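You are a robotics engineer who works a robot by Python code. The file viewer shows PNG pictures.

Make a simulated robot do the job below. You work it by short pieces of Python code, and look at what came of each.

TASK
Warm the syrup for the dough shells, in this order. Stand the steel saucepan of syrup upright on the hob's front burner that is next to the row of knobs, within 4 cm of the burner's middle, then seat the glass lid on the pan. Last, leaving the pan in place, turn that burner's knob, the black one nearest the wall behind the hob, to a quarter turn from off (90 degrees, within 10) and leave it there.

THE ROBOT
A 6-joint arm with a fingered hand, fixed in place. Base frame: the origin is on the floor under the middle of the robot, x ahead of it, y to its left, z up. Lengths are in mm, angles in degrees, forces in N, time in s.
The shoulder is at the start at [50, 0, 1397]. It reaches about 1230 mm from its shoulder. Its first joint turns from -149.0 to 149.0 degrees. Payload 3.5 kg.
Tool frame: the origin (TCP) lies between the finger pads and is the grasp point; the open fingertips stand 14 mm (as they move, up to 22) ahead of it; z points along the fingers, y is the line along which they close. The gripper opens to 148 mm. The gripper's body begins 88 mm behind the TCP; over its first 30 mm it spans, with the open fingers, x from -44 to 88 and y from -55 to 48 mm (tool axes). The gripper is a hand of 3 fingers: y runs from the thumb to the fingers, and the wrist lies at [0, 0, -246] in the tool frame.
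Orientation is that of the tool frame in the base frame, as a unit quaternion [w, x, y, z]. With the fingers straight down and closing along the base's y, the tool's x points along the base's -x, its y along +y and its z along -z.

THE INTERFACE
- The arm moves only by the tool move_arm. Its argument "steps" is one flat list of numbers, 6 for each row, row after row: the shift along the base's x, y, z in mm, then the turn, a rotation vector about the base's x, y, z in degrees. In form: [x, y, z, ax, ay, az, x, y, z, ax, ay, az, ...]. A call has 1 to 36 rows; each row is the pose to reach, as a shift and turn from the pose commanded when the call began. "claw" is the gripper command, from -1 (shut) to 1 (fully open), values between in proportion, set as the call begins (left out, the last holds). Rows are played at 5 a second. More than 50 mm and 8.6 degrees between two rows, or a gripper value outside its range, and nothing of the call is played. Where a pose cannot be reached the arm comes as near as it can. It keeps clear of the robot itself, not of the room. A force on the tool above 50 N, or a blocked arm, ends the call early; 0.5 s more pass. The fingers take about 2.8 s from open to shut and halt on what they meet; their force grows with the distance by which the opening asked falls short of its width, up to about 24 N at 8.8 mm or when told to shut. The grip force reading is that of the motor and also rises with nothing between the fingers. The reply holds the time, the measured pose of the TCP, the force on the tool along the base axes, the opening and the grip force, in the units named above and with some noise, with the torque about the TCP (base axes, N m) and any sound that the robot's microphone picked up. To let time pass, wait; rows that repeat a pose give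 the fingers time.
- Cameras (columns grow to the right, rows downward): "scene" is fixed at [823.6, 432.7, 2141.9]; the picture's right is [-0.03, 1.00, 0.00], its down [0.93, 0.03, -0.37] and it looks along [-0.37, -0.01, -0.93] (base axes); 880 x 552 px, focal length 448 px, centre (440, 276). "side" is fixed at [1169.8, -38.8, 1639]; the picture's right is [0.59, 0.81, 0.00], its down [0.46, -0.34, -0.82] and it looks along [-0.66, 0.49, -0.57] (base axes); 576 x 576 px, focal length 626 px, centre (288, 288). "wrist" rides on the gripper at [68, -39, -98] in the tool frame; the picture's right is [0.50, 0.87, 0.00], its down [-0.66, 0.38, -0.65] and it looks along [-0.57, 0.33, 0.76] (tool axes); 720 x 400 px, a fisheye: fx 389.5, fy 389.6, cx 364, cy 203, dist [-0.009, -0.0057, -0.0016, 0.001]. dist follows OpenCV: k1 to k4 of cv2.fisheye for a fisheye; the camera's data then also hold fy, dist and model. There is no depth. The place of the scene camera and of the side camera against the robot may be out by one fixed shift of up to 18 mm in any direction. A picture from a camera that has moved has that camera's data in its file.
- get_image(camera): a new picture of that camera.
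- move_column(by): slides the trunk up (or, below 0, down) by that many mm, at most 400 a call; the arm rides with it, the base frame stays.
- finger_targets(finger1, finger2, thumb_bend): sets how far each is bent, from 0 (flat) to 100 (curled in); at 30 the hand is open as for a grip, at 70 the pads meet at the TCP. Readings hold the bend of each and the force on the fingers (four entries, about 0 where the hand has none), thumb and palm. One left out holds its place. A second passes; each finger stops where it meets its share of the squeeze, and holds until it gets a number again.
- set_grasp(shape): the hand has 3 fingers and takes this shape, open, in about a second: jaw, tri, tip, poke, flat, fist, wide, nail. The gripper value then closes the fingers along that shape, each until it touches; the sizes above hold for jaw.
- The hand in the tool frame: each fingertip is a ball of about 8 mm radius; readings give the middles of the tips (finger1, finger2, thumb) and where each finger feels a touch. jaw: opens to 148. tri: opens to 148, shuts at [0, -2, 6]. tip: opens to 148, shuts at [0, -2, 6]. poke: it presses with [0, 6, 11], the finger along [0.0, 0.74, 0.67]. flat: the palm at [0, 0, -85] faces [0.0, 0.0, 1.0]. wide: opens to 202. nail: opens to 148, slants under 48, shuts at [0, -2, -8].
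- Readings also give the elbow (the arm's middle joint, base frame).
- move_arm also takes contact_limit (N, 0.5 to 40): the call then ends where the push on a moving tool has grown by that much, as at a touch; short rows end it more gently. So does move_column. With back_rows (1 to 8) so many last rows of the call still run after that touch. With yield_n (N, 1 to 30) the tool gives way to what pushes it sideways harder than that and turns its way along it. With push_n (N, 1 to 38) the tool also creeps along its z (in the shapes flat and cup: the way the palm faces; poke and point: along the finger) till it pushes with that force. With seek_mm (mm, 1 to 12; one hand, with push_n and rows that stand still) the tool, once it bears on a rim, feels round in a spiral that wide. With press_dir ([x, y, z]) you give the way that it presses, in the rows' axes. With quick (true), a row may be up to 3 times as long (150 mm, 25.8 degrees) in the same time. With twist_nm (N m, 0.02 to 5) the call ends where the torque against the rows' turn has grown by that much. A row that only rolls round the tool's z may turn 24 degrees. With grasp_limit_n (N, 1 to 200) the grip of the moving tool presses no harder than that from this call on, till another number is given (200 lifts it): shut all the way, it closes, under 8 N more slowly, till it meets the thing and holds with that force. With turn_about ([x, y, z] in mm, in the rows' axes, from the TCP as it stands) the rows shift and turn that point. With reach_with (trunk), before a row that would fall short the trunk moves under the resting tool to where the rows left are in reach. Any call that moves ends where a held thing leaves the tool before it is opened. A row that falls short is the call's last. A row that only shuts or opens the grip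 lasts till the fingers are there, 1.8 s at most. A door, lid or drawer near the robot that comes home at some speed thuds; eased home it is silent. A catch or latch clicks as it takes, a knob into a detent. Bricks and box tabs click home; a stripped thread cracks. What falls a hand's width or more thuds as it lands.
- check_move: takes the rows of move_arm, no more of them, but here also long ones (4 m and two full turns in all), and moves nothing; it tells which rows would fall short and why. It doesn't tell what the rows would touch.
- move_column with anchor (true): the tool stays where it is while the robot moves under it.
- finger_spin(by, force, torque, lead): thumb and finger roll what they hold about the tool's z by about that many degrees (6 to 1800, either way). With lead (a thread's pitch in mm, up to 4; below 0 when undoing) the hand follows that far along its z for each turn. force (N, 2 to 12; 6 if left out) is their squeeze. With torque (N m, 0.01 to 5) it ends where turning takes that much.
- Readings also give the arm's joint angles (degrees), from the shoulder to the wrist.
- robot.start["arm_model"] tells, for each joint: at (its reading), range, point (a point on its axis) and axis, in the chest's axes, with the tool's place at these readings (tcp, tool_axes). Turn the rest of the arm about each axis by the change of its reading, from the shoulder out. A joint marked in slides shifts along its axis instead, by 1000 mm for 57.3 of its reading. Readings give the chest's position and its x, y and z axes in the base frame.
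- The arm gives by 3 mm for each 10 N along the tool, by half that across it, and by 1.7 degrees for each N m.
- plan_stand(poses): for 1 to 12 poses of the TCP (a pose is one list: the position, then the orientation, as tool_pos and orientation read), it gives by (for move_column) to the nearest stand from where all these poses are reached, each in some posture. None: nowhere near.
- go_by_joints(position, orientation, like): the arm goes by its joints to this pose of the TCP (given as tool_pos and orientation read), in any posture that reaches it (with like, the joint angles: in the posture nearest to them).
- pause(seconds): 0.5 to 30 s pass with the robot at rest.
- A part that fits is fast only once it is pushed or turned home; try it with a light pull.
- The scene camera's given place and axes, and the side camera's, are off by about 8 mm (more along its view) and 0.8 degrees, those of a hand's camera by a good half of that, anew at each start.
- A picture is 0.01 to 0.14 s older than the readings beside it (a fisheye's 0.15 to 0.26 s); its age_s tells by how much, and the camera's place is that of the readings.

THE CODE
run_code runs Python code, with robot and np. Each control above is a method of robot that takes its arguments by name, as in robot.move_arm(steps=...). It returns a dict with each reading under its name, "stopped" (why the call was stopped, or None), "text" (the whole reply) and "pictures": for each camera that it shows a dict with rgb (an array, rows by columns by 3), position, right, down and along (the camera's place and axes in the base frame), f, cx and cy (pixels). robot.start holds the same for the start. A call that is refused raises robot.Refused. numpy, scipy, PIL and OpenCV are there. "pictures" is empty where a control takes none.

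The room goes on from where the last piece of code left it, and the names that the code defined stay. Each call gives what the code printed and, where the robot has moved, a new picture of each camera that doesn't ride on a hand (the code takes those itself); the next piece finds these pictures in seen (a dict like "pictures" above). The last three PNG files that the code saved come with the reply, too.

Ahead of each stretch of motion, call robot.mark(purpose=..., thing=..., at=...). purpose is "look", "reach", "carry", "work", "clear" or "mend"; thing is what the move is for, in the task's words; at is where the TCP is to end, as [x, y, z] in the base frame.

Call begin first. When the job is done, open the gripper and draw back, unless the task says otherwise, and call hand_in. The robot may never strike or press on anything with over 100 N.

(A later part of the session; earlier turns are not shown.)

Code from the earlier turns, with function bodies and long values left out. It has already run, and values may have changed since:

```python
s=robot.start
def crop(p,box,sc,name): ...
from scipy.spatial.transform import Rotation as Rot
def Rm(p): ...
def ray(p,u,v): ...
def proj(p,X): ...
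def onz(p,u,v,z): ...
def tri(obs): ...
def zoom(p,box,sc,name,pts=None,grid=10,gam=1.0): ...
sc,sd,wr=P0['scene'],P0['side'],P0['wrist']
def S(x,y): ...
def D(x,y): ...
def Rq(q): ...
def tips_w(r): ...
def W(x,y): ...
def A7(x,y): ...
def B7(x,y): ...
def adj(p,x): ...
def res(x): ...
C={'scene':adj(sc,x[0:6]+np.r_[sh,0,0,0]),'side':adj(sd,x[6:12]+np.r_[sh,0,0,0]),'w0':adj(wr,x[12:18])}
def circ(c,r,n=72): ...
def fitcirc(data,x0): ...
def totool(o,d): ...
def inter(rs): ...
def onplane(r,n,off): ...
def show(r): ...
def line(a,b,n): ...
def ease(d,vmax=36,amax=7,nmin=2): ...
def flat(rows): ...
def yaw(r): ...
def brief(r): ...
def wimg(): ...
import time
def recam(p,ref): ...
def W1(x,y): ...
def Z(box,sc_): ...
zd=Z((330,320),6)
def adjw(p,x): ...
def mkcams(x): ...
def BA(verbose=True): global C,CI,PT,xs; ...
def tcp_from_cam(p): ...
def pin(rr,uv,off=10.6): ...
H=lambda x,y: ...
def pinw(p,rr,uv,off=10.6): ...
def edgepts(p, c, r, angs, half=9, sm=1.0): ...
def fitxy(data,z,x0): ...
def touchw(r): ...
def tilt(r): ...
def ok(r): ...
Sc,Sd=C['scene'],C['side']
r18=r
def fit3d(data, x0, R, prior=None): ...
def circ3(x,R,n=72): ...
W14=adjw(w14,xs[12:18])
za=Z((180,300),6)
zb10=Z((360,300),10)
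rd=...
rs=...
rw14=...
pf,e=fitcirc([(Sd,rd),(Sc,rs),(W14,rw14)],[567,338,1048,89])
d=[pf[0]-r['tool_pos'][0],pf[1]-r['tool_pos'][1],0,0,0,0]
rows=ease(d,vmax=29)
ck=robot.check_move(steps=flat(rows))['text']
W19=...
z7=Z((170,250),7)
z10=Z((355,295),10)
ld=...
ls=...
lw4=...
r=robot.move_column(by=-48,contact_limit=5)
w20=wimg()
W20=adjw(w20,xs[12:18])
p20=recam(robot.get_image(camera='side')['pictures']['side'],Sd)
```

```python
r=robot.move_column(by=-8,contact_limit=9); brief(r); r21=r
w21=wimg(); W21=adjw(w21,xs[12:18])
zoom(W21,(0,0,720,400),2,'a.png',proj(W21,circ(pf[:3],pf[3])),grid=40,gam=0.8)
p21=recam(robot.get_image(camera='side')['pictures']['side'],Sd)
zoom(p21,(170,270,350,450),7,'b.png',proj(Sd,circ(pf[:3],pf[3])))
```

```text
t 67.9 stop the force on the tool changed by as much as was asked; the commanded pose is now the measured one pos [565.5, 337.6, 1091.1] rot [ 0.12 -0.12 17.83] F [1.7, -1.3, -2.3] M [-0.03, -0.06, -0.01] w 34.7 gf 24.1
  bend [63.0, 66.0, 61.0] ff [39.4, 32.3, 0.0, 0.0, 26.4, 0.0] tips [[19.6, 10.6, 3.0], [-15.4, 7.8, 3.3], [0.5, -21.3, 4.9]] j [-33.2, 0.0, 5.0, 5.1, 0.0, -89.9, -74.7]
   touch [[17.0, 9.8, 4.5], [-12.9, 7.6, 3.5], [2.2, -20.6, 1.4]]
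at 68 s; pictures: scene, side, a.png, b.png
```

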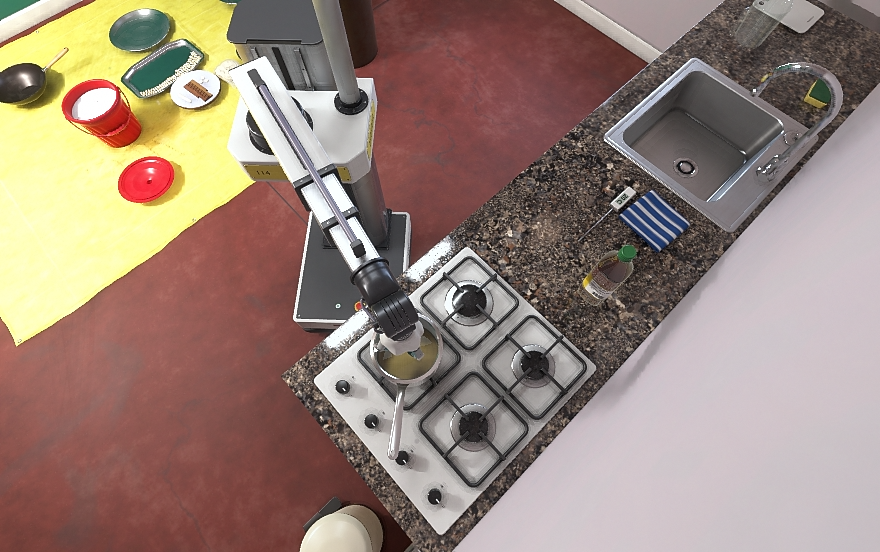

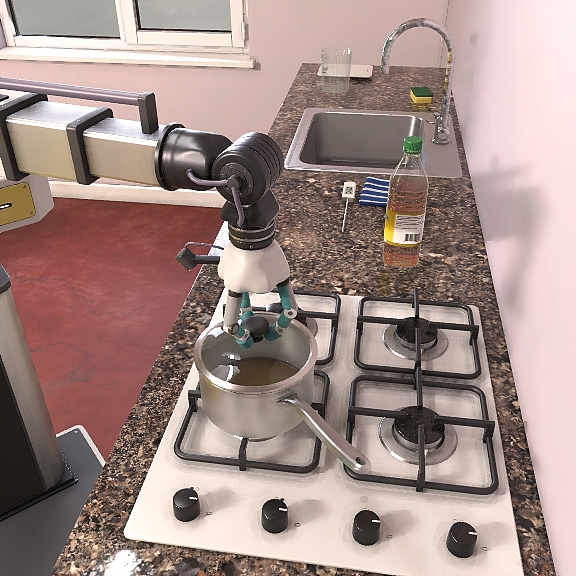

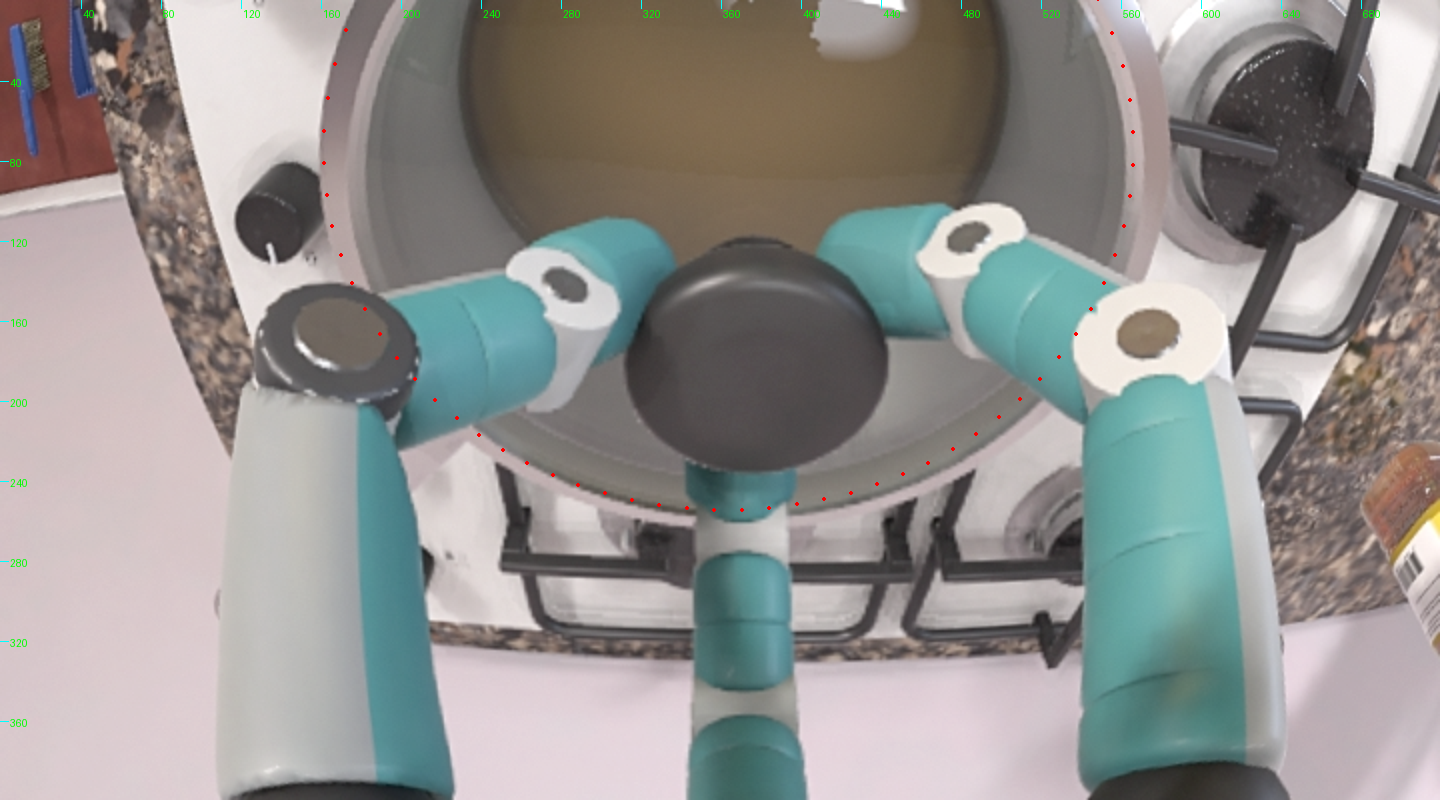

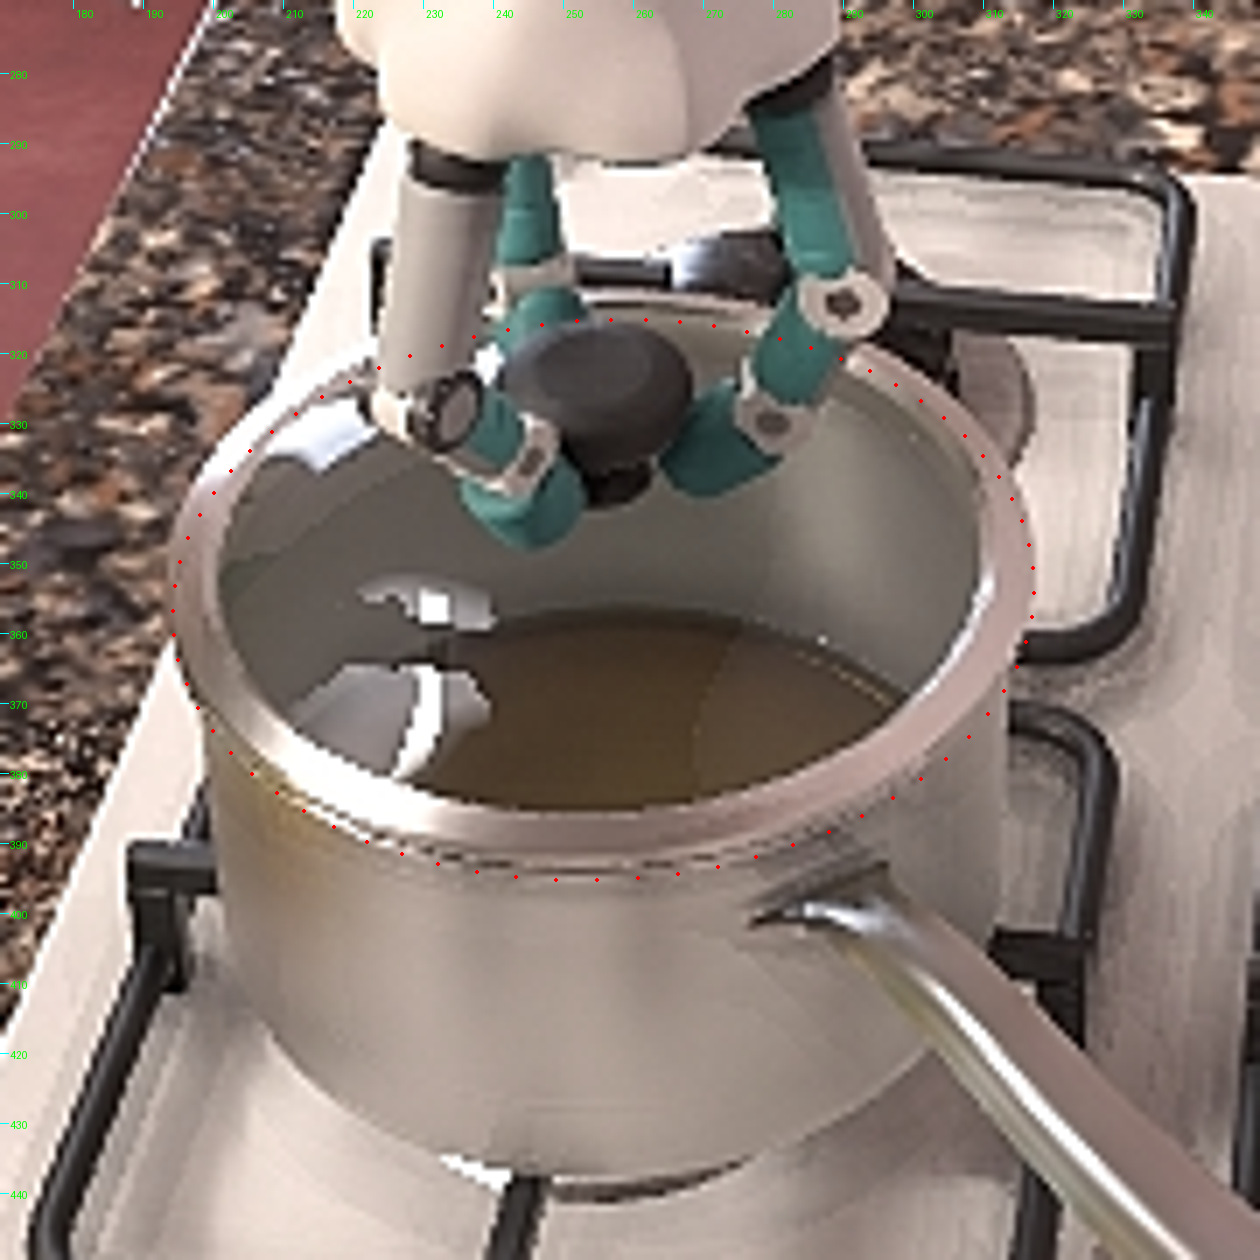

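```python
robot.mark(purpose='clear',thing='glass lid',at=[566,338,1130])
r=ok(robot.move_arm(steps=flat([[0,0,0,0,0,0]]*7),claw=-0.2))
assert max(r['finger forces'])<1 and r['width']>70
r=ok(robot.move_column(by=40)); r22=r
time.sleep(0.3)
w22=wimg(); W22=adjw(w22,xs[12:18])
zoom(W22,(0,0,720,400),2,'a.png',proj(W22,circ(pf[:3],pf[3])),grid=40,gam=0.8)
p22=recam(robot.get_image(camera='side')['pictures']['side'],Sd)
zoom(p22,(170,270,350,450),7,'b.png')
q22=recam(robot.get_image(camera='scene')['pictures']['scene'],Sc)
zoom(q22,(355,295,455,400),10,'c.png')
```

```text
t 71.0 stop None pos [567.1, 338.0, 1090.7] rot [ 0.23 -0.12 17.83] F [0.5, -0.5, -0.4] M [-0.02, -0.02, 0.04] w 80.7 gf 0.0
  bend [48.0, 48.0, 48.0] ff [0.0, 0.1, 0.1, 0.1, 0.0, 0.0] tips [[42.2, 23.3, 5.7], [-42.2, 23.8, 6.1], [0.1, -48.3, 6.4]] j [-33.2, 0.0, 5.0, 5.1, 0.0, -89.9, -74.7]
   mean force [0.16, 0.01, 0.52]
   joints allow a turn about the tool's z of [240.0, -90.0]
t 71.9 stop None pos [566.4, 338.7, 1131.0] rot [ 0.23 -0.12 17.83] F [-0.7, -0.1, 0.5] M [-0.02, 0.01, 0.0] w 80.7 gf 0.0
  bend [48.0, 48.0, 48.0] ff [0.1, 0.0, 0.0, 0.0, 0.0, 0.0] tips [[42.2, 23.3, 5.7], [-42.2, 23.8, 6.1], [0.1, -48.3, 6.4]] j [-33.2, 0.0, 5.0, 5.1, 0.0, -89.9, -74.7]
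at 72 s; pictures: scene, side, a.png, b.png, c.png
```

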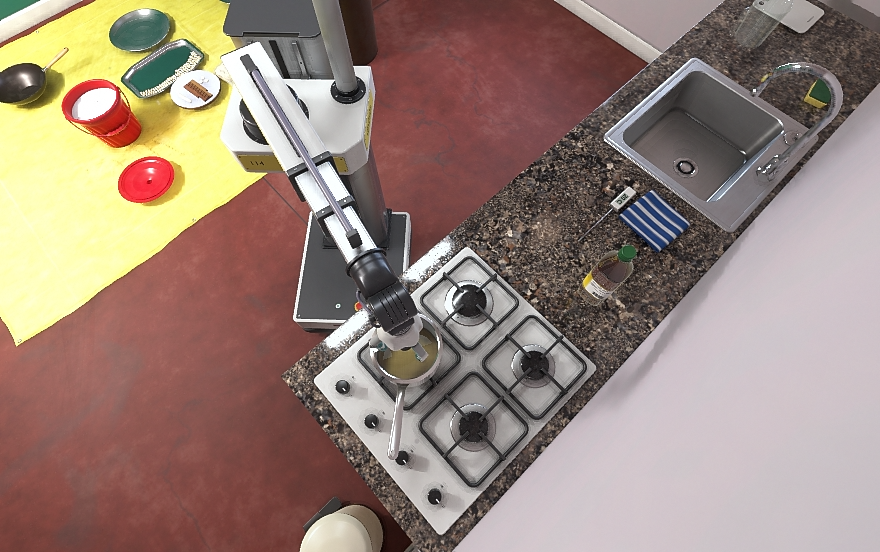

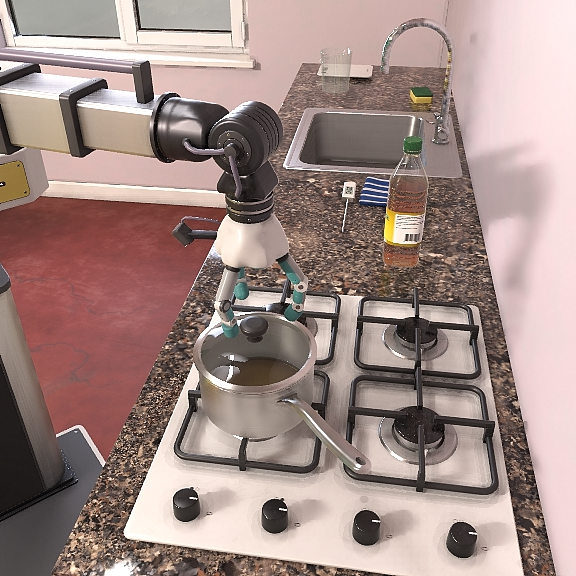

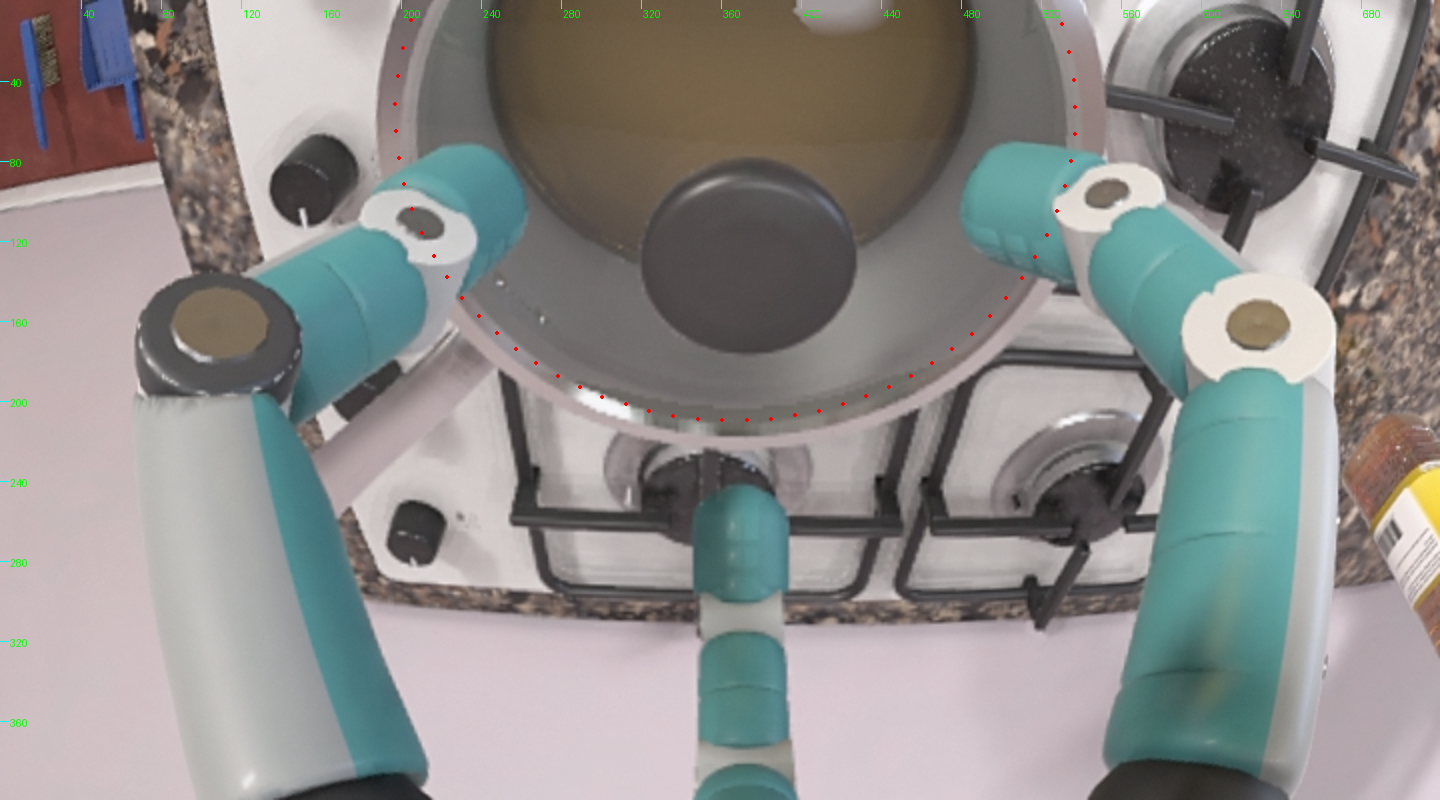

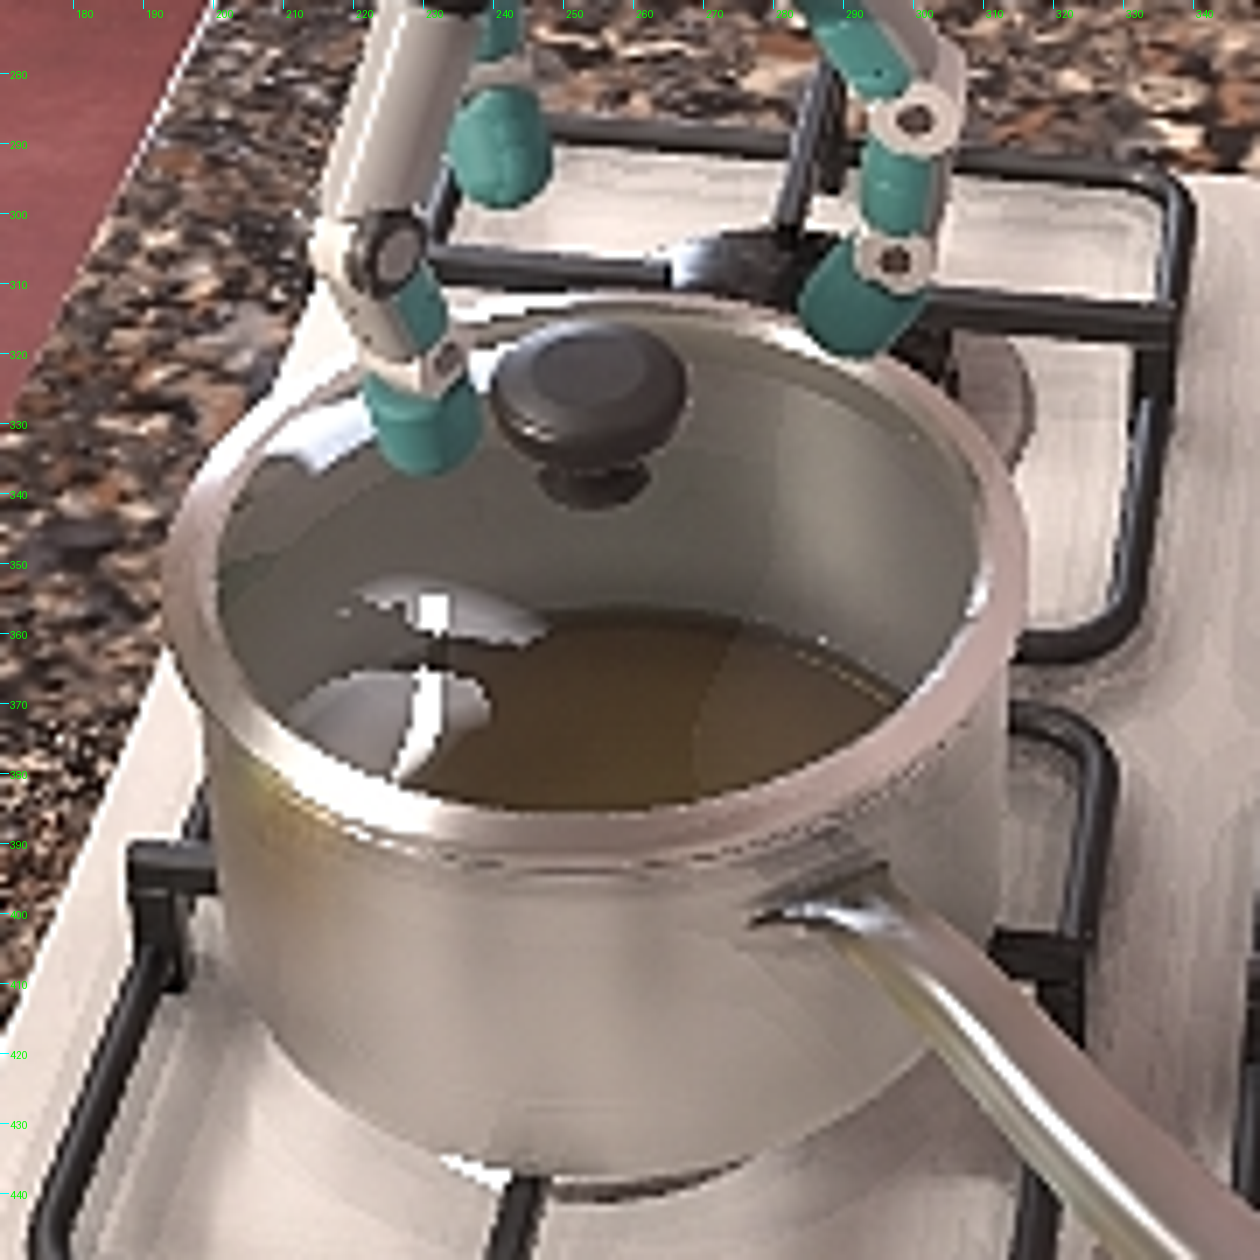

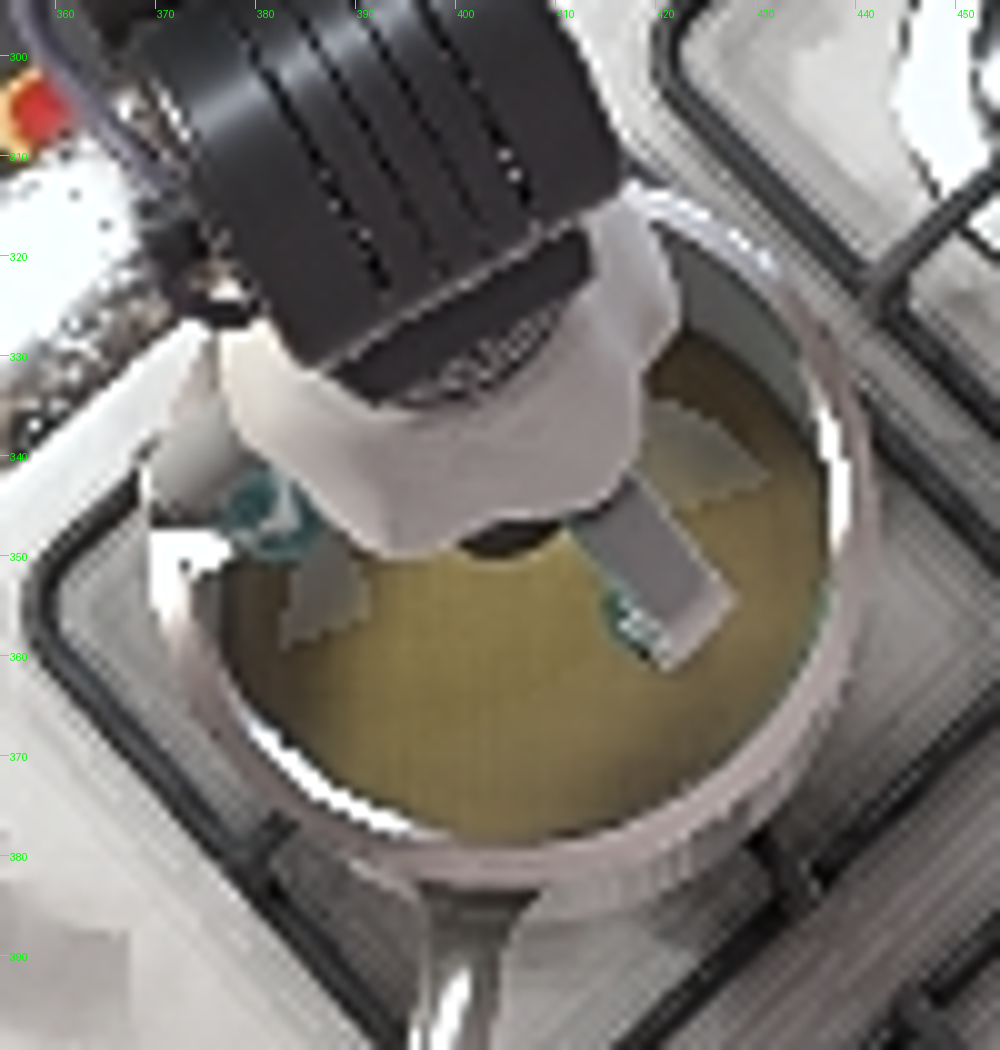

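```python
z7=Z((170,270),7)
ld=[z7(*p) for p in [(161,590),(190,495),(270,405),(350,352),(630,293),(760,308),(880,360),(980,450),(1029,570),(990,685),(860,800),(700,855),(560,866),(400,842),(270,785),(185,690)]]
ls=[z10(*p) for p in [(143,500),(640,178),(770,245),(850,370),(880,510),(840,680),(745,795),(620,860),(480,882),(340,850),(230,765),(165,640)]]
lw5=[H(*p) for p in [(392,10),(376,120),(450,310),(560,402),(740,446),(900,412),(1050,290),(1107,120),(1090,10)]]
for nm,data in [('all',[(Sd,ld,1),(Sc,ls,.6),(W22,lw5,1.3)]),('fixed',[(Sd,ld,1),(Sc,ls,.6)])]:
    x_,e_,sd_=fit3d(data,[567,338,1052,0,0],90); print(nm,x_,np.abs(e_).max())
W1c=C['w1']
k_w=[W1(*p) for p in [(267,280),(285,240),(320,228),(355,243),(368,280),(352,315),(285,316)]]
k_d=[zd(*p) for p in [(716,1280),(740,1228),(790,1211),(850,1230),(883,1285),(860,1335),(800,1350),(740,1325)]]
k_s=[Z((400,370),7)(*p) for p in [(195,888),(242,943),(285,905),(210,925)]]
kf,e=fitcirc([(W1c,k_w),(Sd,k_d),(Sc,k_s)],[905,417,942,18]); print(kf,e)
zoom(W1c,(160,40,240,130),12,'a.png',proj(W1c,circ(kf[:3],kf[3],24)),gam=0.6)
zoom(recam(seen['side'],Sd),(420,495,510,576),12,'b.png',proj(Sd,circ(kf[:3],kf[3],24)),gam=0.8)
```

```text
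all [ 567.19  337.44 1055.      2.09   -0.07] 6.24559985307441
fixed [ 564.03  338.93 1049.94    0.6     0.94] 1.8214348674242018
[906.53 419.23 939.64  17.03] [ 0.42 -1.15  0.07  1.38  0.12 -0.49  1.66  0.66 -1.08 -0.42  0.74 -0.04 -1.15 -0.32  1.23 -0.82  0.73 -0.85 -0.68]
at 72 s; pictures: a.png, b.png
```

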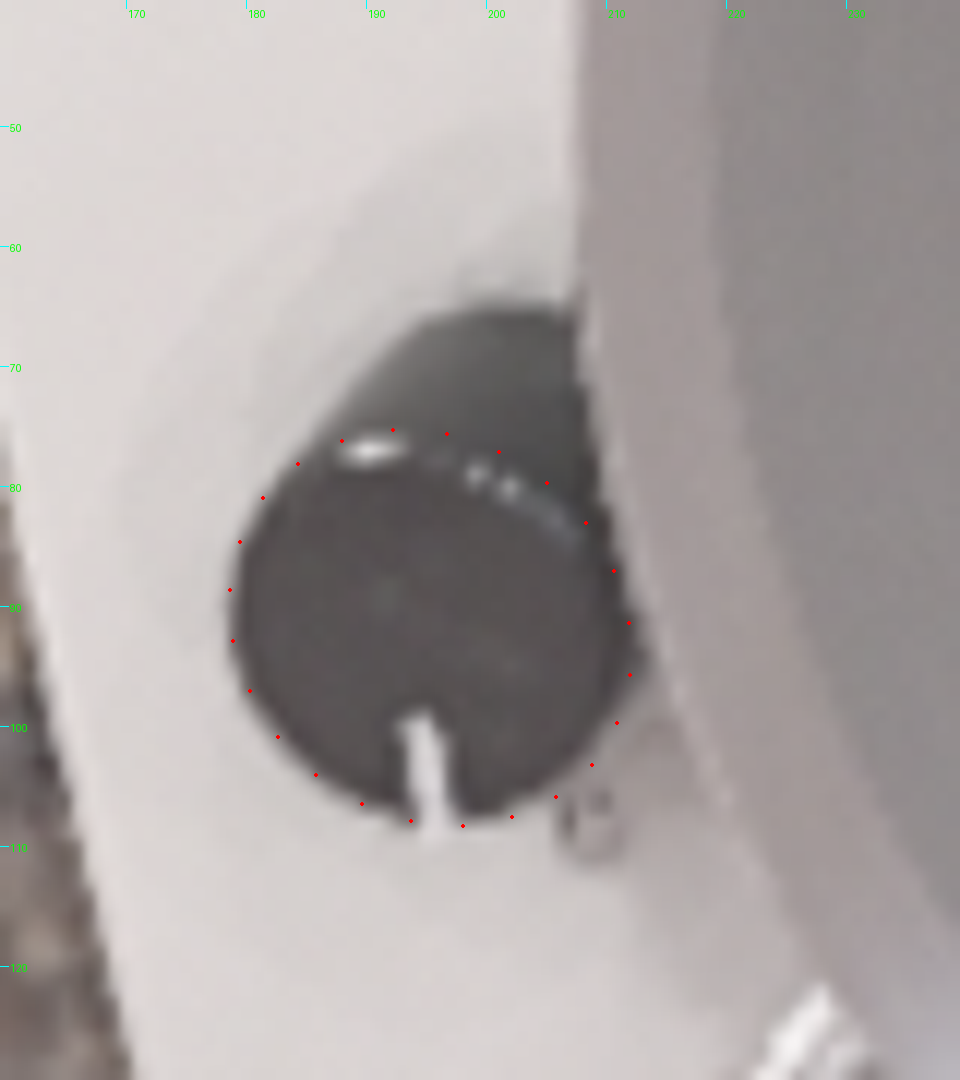

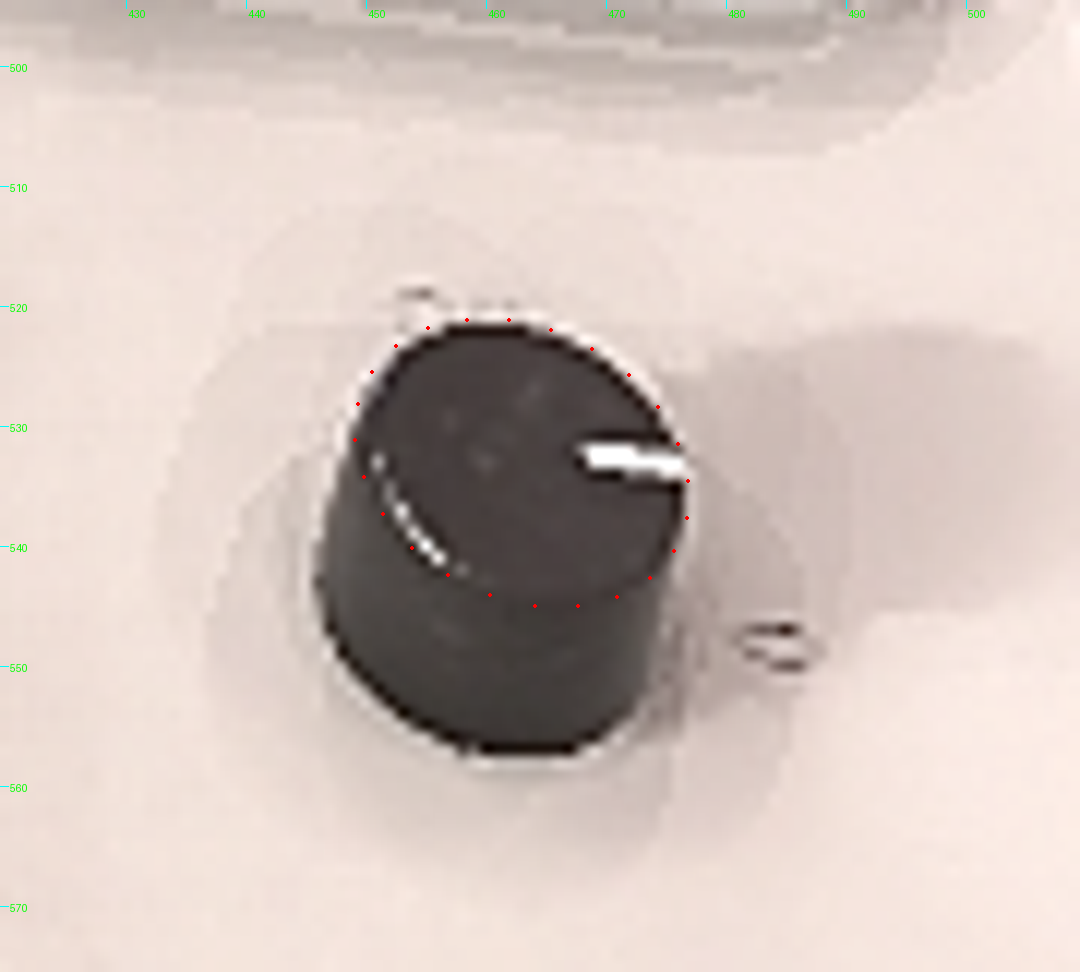

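```python
robot.mark(purpose='reach',thing="burner's knob nearest the wall",at=[906.5,419,937])
Rd=(Rot.from_rotvec([0,0,np.radians(-100)])*Rq([0,0,1,0])*Rq(r22['orientation']).inv()).as_rotvec(degrees=True)
d=[906.3-566.6,418.8-338.4,0,0,0,Rd[2]]; print(d)
rows=ease(d,vmax=29,amax=8)
ck=robot.check_move(steps=flat(rows))['text']; print(len(rows),ck)
assert ck.startswith('every')
r=ok(robot.move_arm(steps=flat(rows),claw=-0.3))
r=robot.move_column(by=985-r['tool_pos'][2]); brief(r); r23=r
time.sleep(0.5)
w23=wimg(); W23=adjw(w23,xs[12:18]); print(tcp_from_cam(w23))
zoom(W23,(0,0,720,400),2,'a.png',proj(W23,circ(kf[:3],kf[3],24)),grid=40,gam=0.8)
```

```text
[339.69999999999993, 80.40000000000003, 0, 0, 0, np.float64(-117.83184458037536)]
18 every row is in reach
fingertips at the last pose, as now bent (base frame): [[937.0, 456.0, 1124.0], [923.0, 373.0, 1125.0], [859.0, 427.0, 1124.0]]
t 75.9 stop None pos [906.4, 418.7, 1130.1] rot [  0.    -0.13 -99.98] F [0.0, -0.6, -0.2] M [0.01, -0.01, 0.0] w 71.1 gf 0.0
  bend [51.0, 51.0, 51.0] ff [0.0, 0.0, 0.1, 0.0, 0.0, 0.0] tips [[38.5, 22.0, 6.1], [-37.9, 21.8, 5.8], [0.0, -43.2, 6.7]] j [-26.1, 0.0, 14.7, 14.7, -0.1, -90.0, 36.1]
   joints allow a turn about the tool's z of [130.0, -200.0]
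t 78.1 stop None pos [906.9, 418.8, 984.9] rot [ -0.13  -0.26 -99.98] F [0.6, 0.1, -0.8] M [-0.01, 0.01, 0.05] w 71.1 gf 0.0
  bend [51.0, 51.0, 51.0] ff [0.1, 0.1, 0.0, 0.0, 0.0, 0.0] tips [[38.5, 22.0, 6.1], [-37.9, 21.8, 5.8], [0.0, -43.2, 6.7]] j [-26.1, 0.0, 14.7, 14.7, -0.1, -90.0, 36.0]
[904.28 419.62 984.28]
at 78 s; pictures: scene, side, a.png
```

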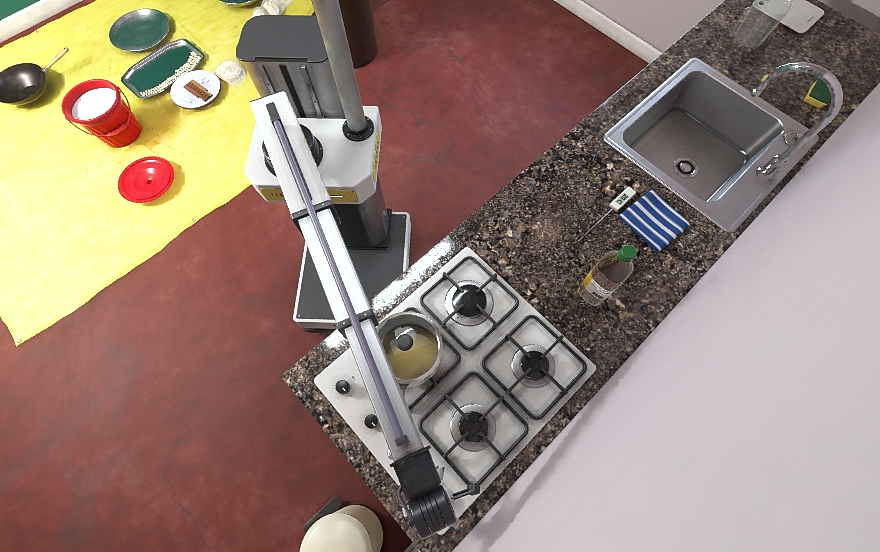

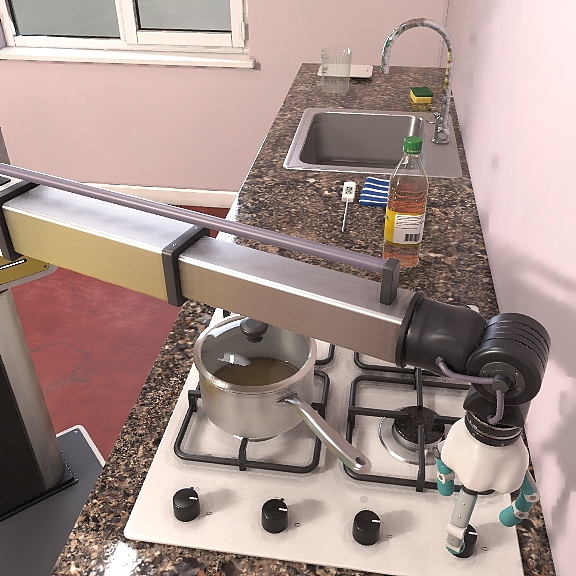

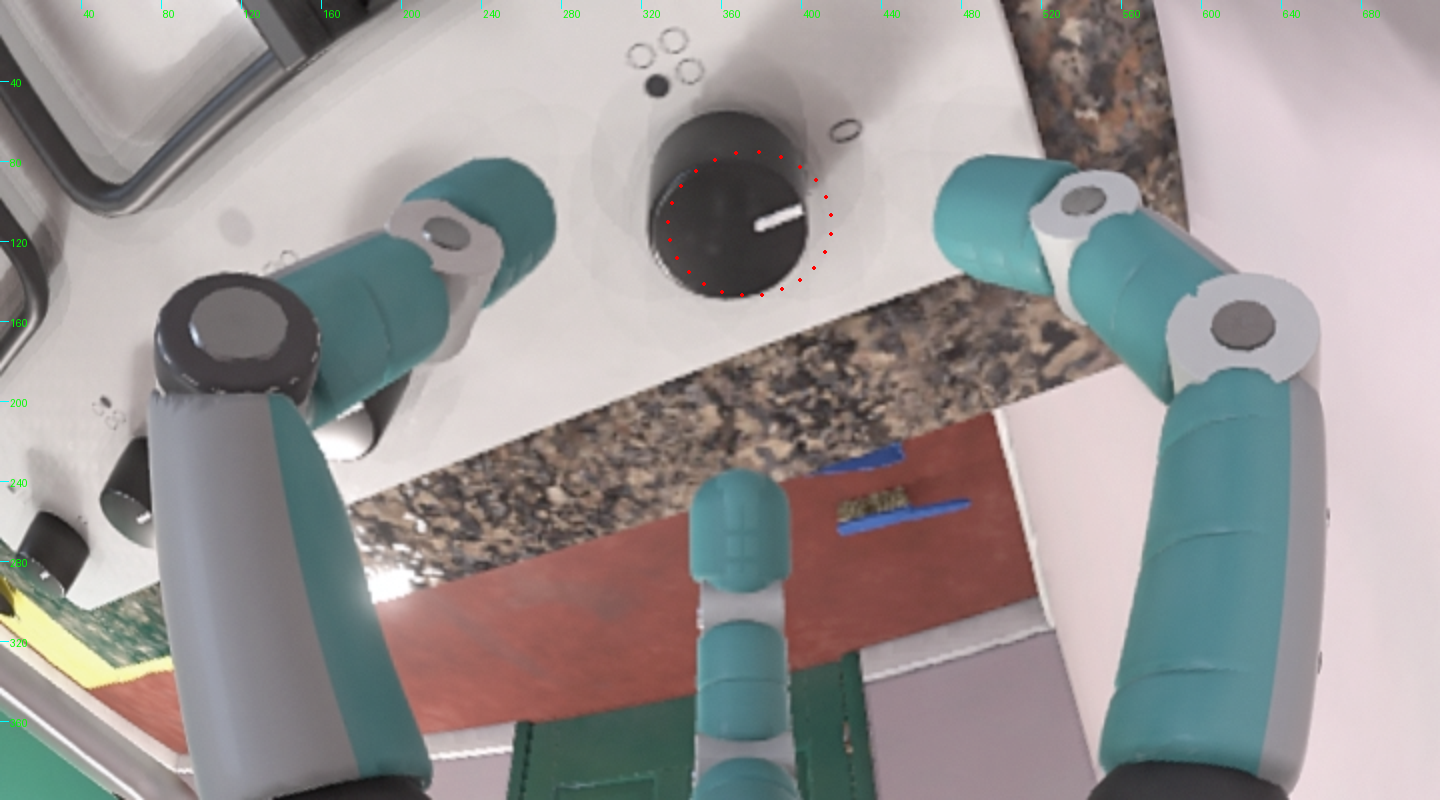

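```python
def tool_cam(p):
    # camera in a frame with the nominal TCP at origin (base axes)
    t=p['position']-Rm(p).T@Mt@np.array([68,-39,-98.])
    q=adjw(p,xs[12:18]); q['position']=q['position']-t; return q
Mt=Rm(wr)@Rq(s['orientation']).as_matrix()
q=tool_cam(w23)
kt=[H(*p) for p in [(650,235),(668,182),(728,159),(790,183),(808,230),(785,277),(728,297),(672,280)]]
for z in (-45,-42,-39): print(z,fitxy([(q,kt)],z,[0,0,17]))
kb=[H(*p) for p in [(653,175),(680,128),(730,110),(782,130),(806,175)]]
for z in (-72,-69,-66): print('base',z,fitxy([(q,kb)],z,[0,0,18]))
# finger2 centre line check (should lie in the plane through the axis)
Ri=Rq(r23['orientation']).inv()
for uv in [H(740,530),H(741,650),H(742,760)]:
    o,d=ray(q,*uv); o=Ri.apply(o); d=Ri.apply(d); X=o+d*(-5-o[2])/d[2]; print(X, X@np.array([0.5,0.866,0]))
print(proj(q,[[0,0,0],[0,0,-42]]))
a,b=onz(q,*H(757,226),-42),onz(q,*H(802,211),-42); print('mark',np.degrees(np.arctan2(*(b-a)[1::-1])))
```

```text
-45 (array([-1.5 , -3.25, 16.69]), np.float64(0.39304075075777334))
-42 (array([-2.07, -1.73, 16.34]), np.float64(0.3848561959664458))
-39 (array([-2.64, -0.21, 15.99]), np.float64(0.37667160927042964))
base -72 (array([-0.7 , -4.01, 18.3 ]), np.float64(0.19381085374669738))
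base -69 (array([-1.2 , -2.72, 17.98]), np.float64(0.1904119943270146))
base -66 (array([-1.69, -1.43, 17.66]), np.float64(0.18701312896997635))
[-33.31  18.4   -5.  ] -0.7244067488845461
[-71.01  40.9   -5.  ] -0.08226736859472368
[-128.1    75.07   -5.  ] 0.960626418378816
[[372.43 175.4 ]
 [369.85 113.24]]
mark 41.33947432312027
at 78 s; pictures: none, as the robot has not moved
```

```python
r=ok(robot.move_arm(steps=flat([[-1.1,-0.6,0,0,0,0],[-2.2,-1.2,0,0,0,0]])))
r=ok(robot.move_column(by=938.5-r['tool_pos'][2],contact_limit=3))
r=ok(robot.move_arm(steps=flat([[0,0,0,0,0,0]]*10),claw=-1)); r24=r
print(touchw(r),touchw(r).mean(0))
w24=wimg(); W24=adjw(w24,xs[12:18])
zoom(W24,(0,0,720,400),2,'a.png',None,grid=40,gam=0.8)
p=robot.get_image(camera='side')['pictures']['side']
zoom(p,(400,440,560,576),8,'b.png',gam=0.8)
```

```text
t 78.8 stop None pos [904.9, 417.3, 984.5] rot [ -0.13  -0.26 -99.98] F [0.4, -0.3, 0.8] M [0.02, 0.0, 0.0] w 71.1 gf 0.1
  bend [51.0, 51.0, 51.0] ff [0.0, 0.1, 0.1, 0.1, 0.0, 0.1] tips [[38.5, 22.0, 6.1], [-37.9, 21.8, 5.8], [0.0, -43.2, 6.7]] j [-26.1, 0.0, 14.6, 14.6, -0.1, -90.0, 36.0]
   joints allow a turn about the tool's z of [130.0, -200.0]
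t 82.2 stop None pos [904.6, 418.0, 940.7] rot [ -0.13  -0.26 -99.98] F [0.3, -0.3, 0.3] M [-0.01, -0.01, -0.03] w 71.1 gf 0.1
  bend [51.0, 51.0, 51.0] ff [0.0, 0.1, 0.1, 0.1, 0.0, 0.0] tips [[38.5, 22.0, 6.1], [-37.9, 21.8, 5.8], [0.0, -43.2, 6.7]] j [-26.1, 0.0, 14.6, 14.7, -0.1, -90.0, 36.0]
t 86.3 stop None pos [904.5, 418.0, 940.0] rot [ -0.26  -0.13 -99.98] F [-2.9, 0.3, -0.1] M [0.02, 0.01, -0.03] w 29.9 gf 24.7
  bend [63.0, 63.0, 62.0] ff [20.4, 20.1, 0.0, 0.0, 21.8, 0.0] tips [[18.5, 11.2, 5.2], [-19.7, 10.7, 5.8], [-0.3, -20.4, 4.9]] j [-26.1, 0.0, 14.6, 14.7, 0.0, -90.1, 36.1]
   mean force [-1.38, 0.06, 0.14]
   touch [[15.0, 8.7, 6.5], [-15.3, 8.5, 5.1], [-0.2, -15.4, 6.2]]
   joints allow a turn about the tool's z of [130.0, -200.0]
[[915.66 431.24 933.43]
 [910.21 401.44 934.96]
 [889.29 420.45 933.82]] [905.05 417.71 934.07]
at 86 s; pictures: scene, side, a.png, b.png
```

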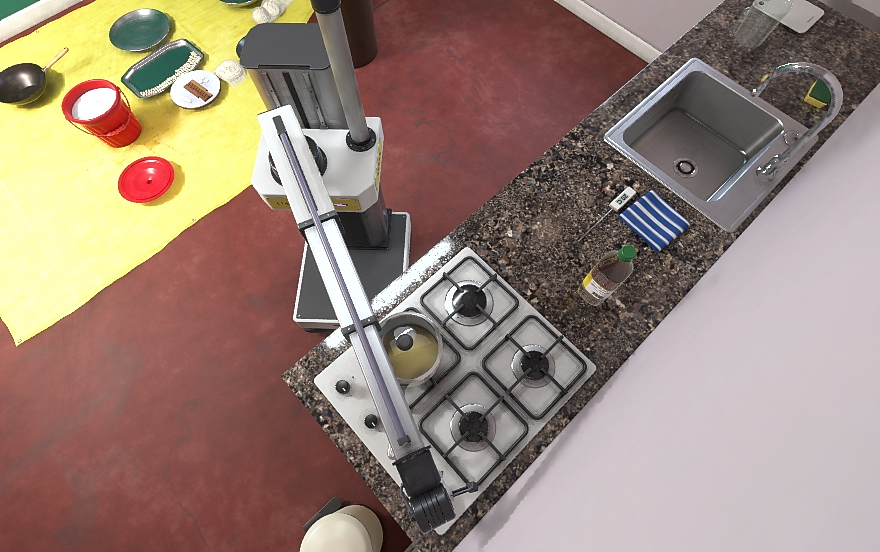

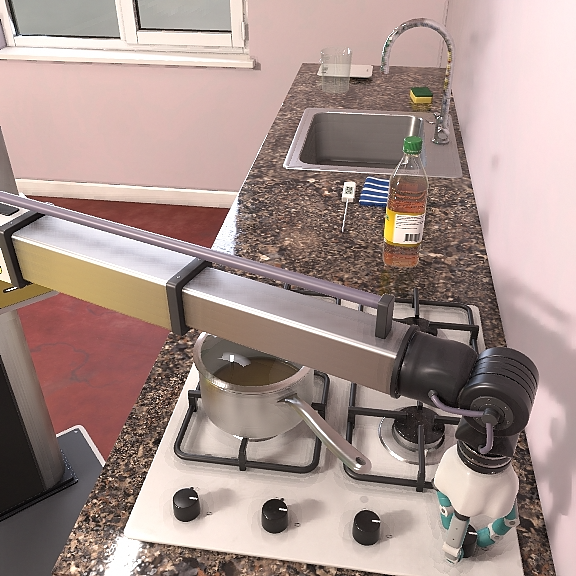

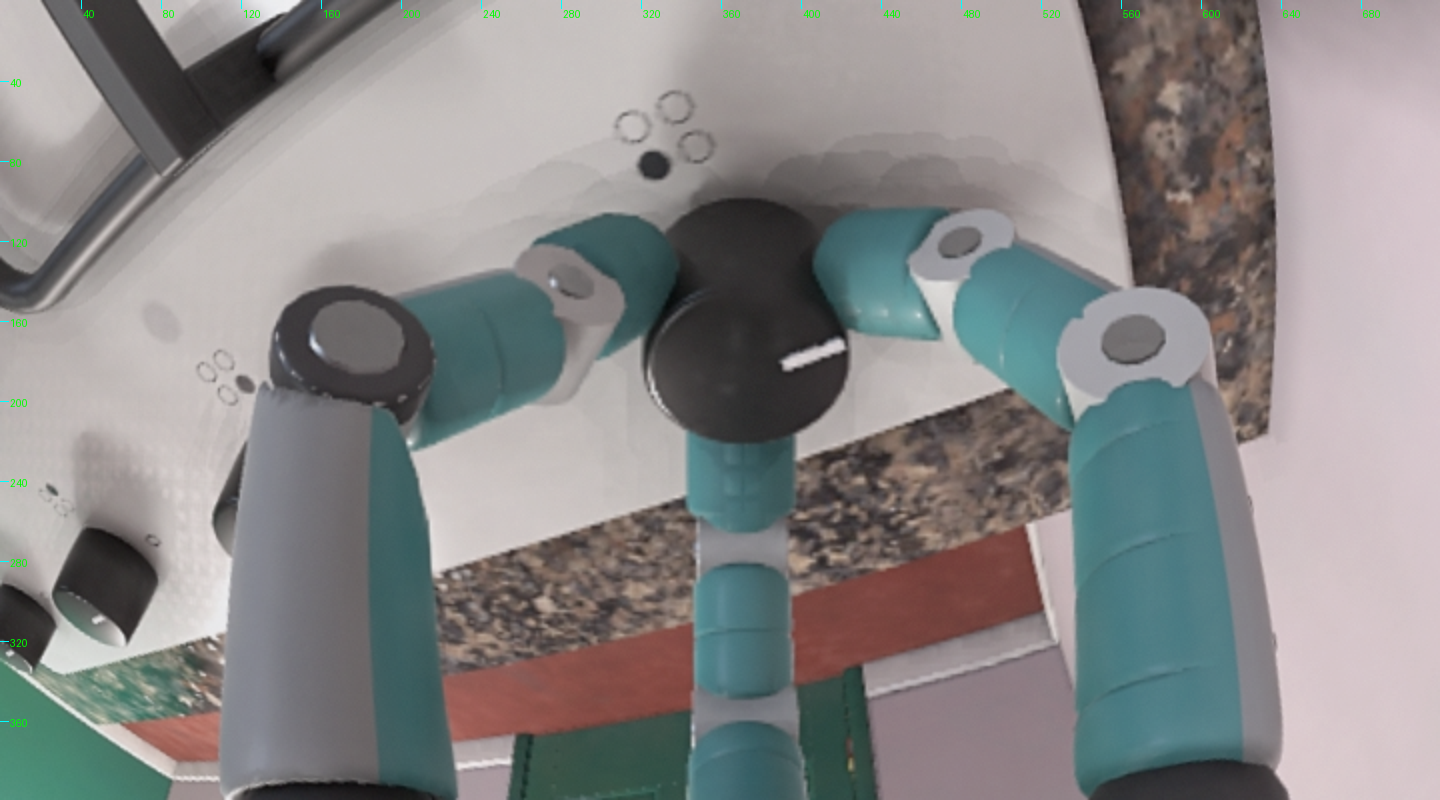

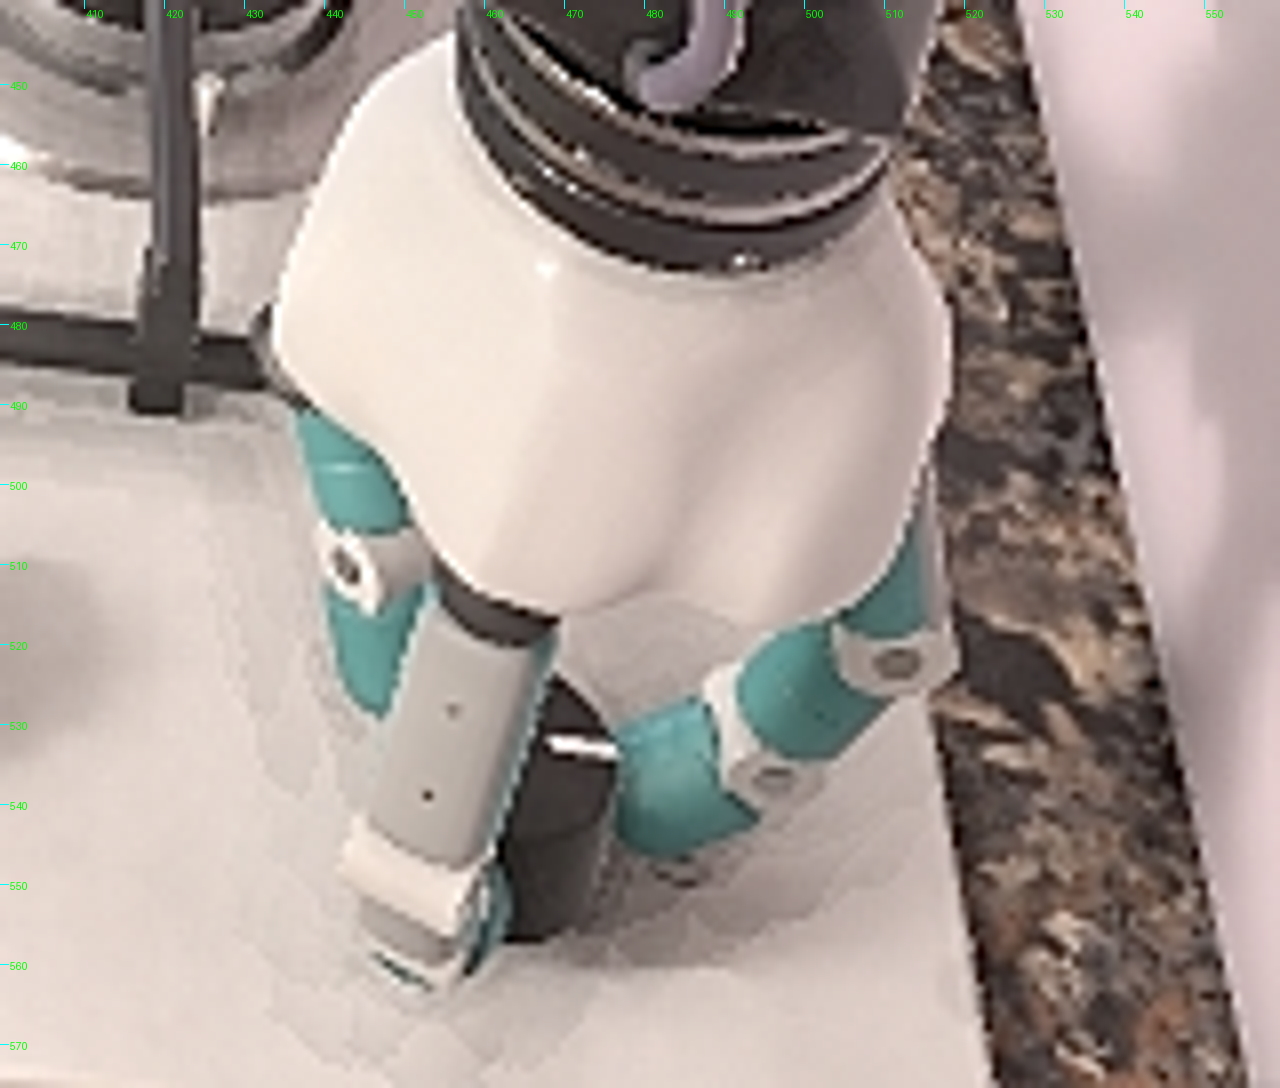

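```python
robot.mark(purpose='work',thing="burner's knob nearest the wall",at=[904.5,418,940])
r=robot.move_arm(steps=flat([[0,0,0,0,0,a] for a in (2,5,9,13,17,21,25)]),twist_nm=0.3); brief(r); r25=r
w25=wimg(); W25=adjw(w25,xs[12:18])
zoom(W25,(0,0,720,400),2,'a.png',None,grid=40,gam=0.8)
p=robot.get_image(camera='side')['pictures']['side']
zoom(p,(400,440,560,576),8,'b.png',gam=0.8)
```

```text
t 87.8 stop stopped in row 4: the torque grew by the amount asked; the commanded pose is now the measured one pos [904.0, 419.7, 939.0] rot [ -0.13   0.   -90.4 ] F [-1.2, 3.3, 0.8] M [-0.09, 0.01, -0.3] w 29.8 gf 23.9
  bend [64.0, 62.0, 62.0] ff [19.8, 25.0, 0.0, 0.0, 23.7, 0.1] tips [[16.1, 13.4, 4.4], [-22.0, 9.8, 4.8], [-0.3, -20.4, 4.9]] j [-26.2, 0.0, 14.6, 14.7, 0.0, -90.2, 26.5]
   touch [[11.4, 10.9, 4.3], [-17.7, 7.1, 5.8], [-1.5, -16.2, 4.1]]
   joints allow a turn about the tool's z of [140.0, -190.0]
   stopped in row 4 the torque grew by the amount asked; the commanded pose is now the measured one
at 88 s; pictures: scene, side, a.png, b.png
```

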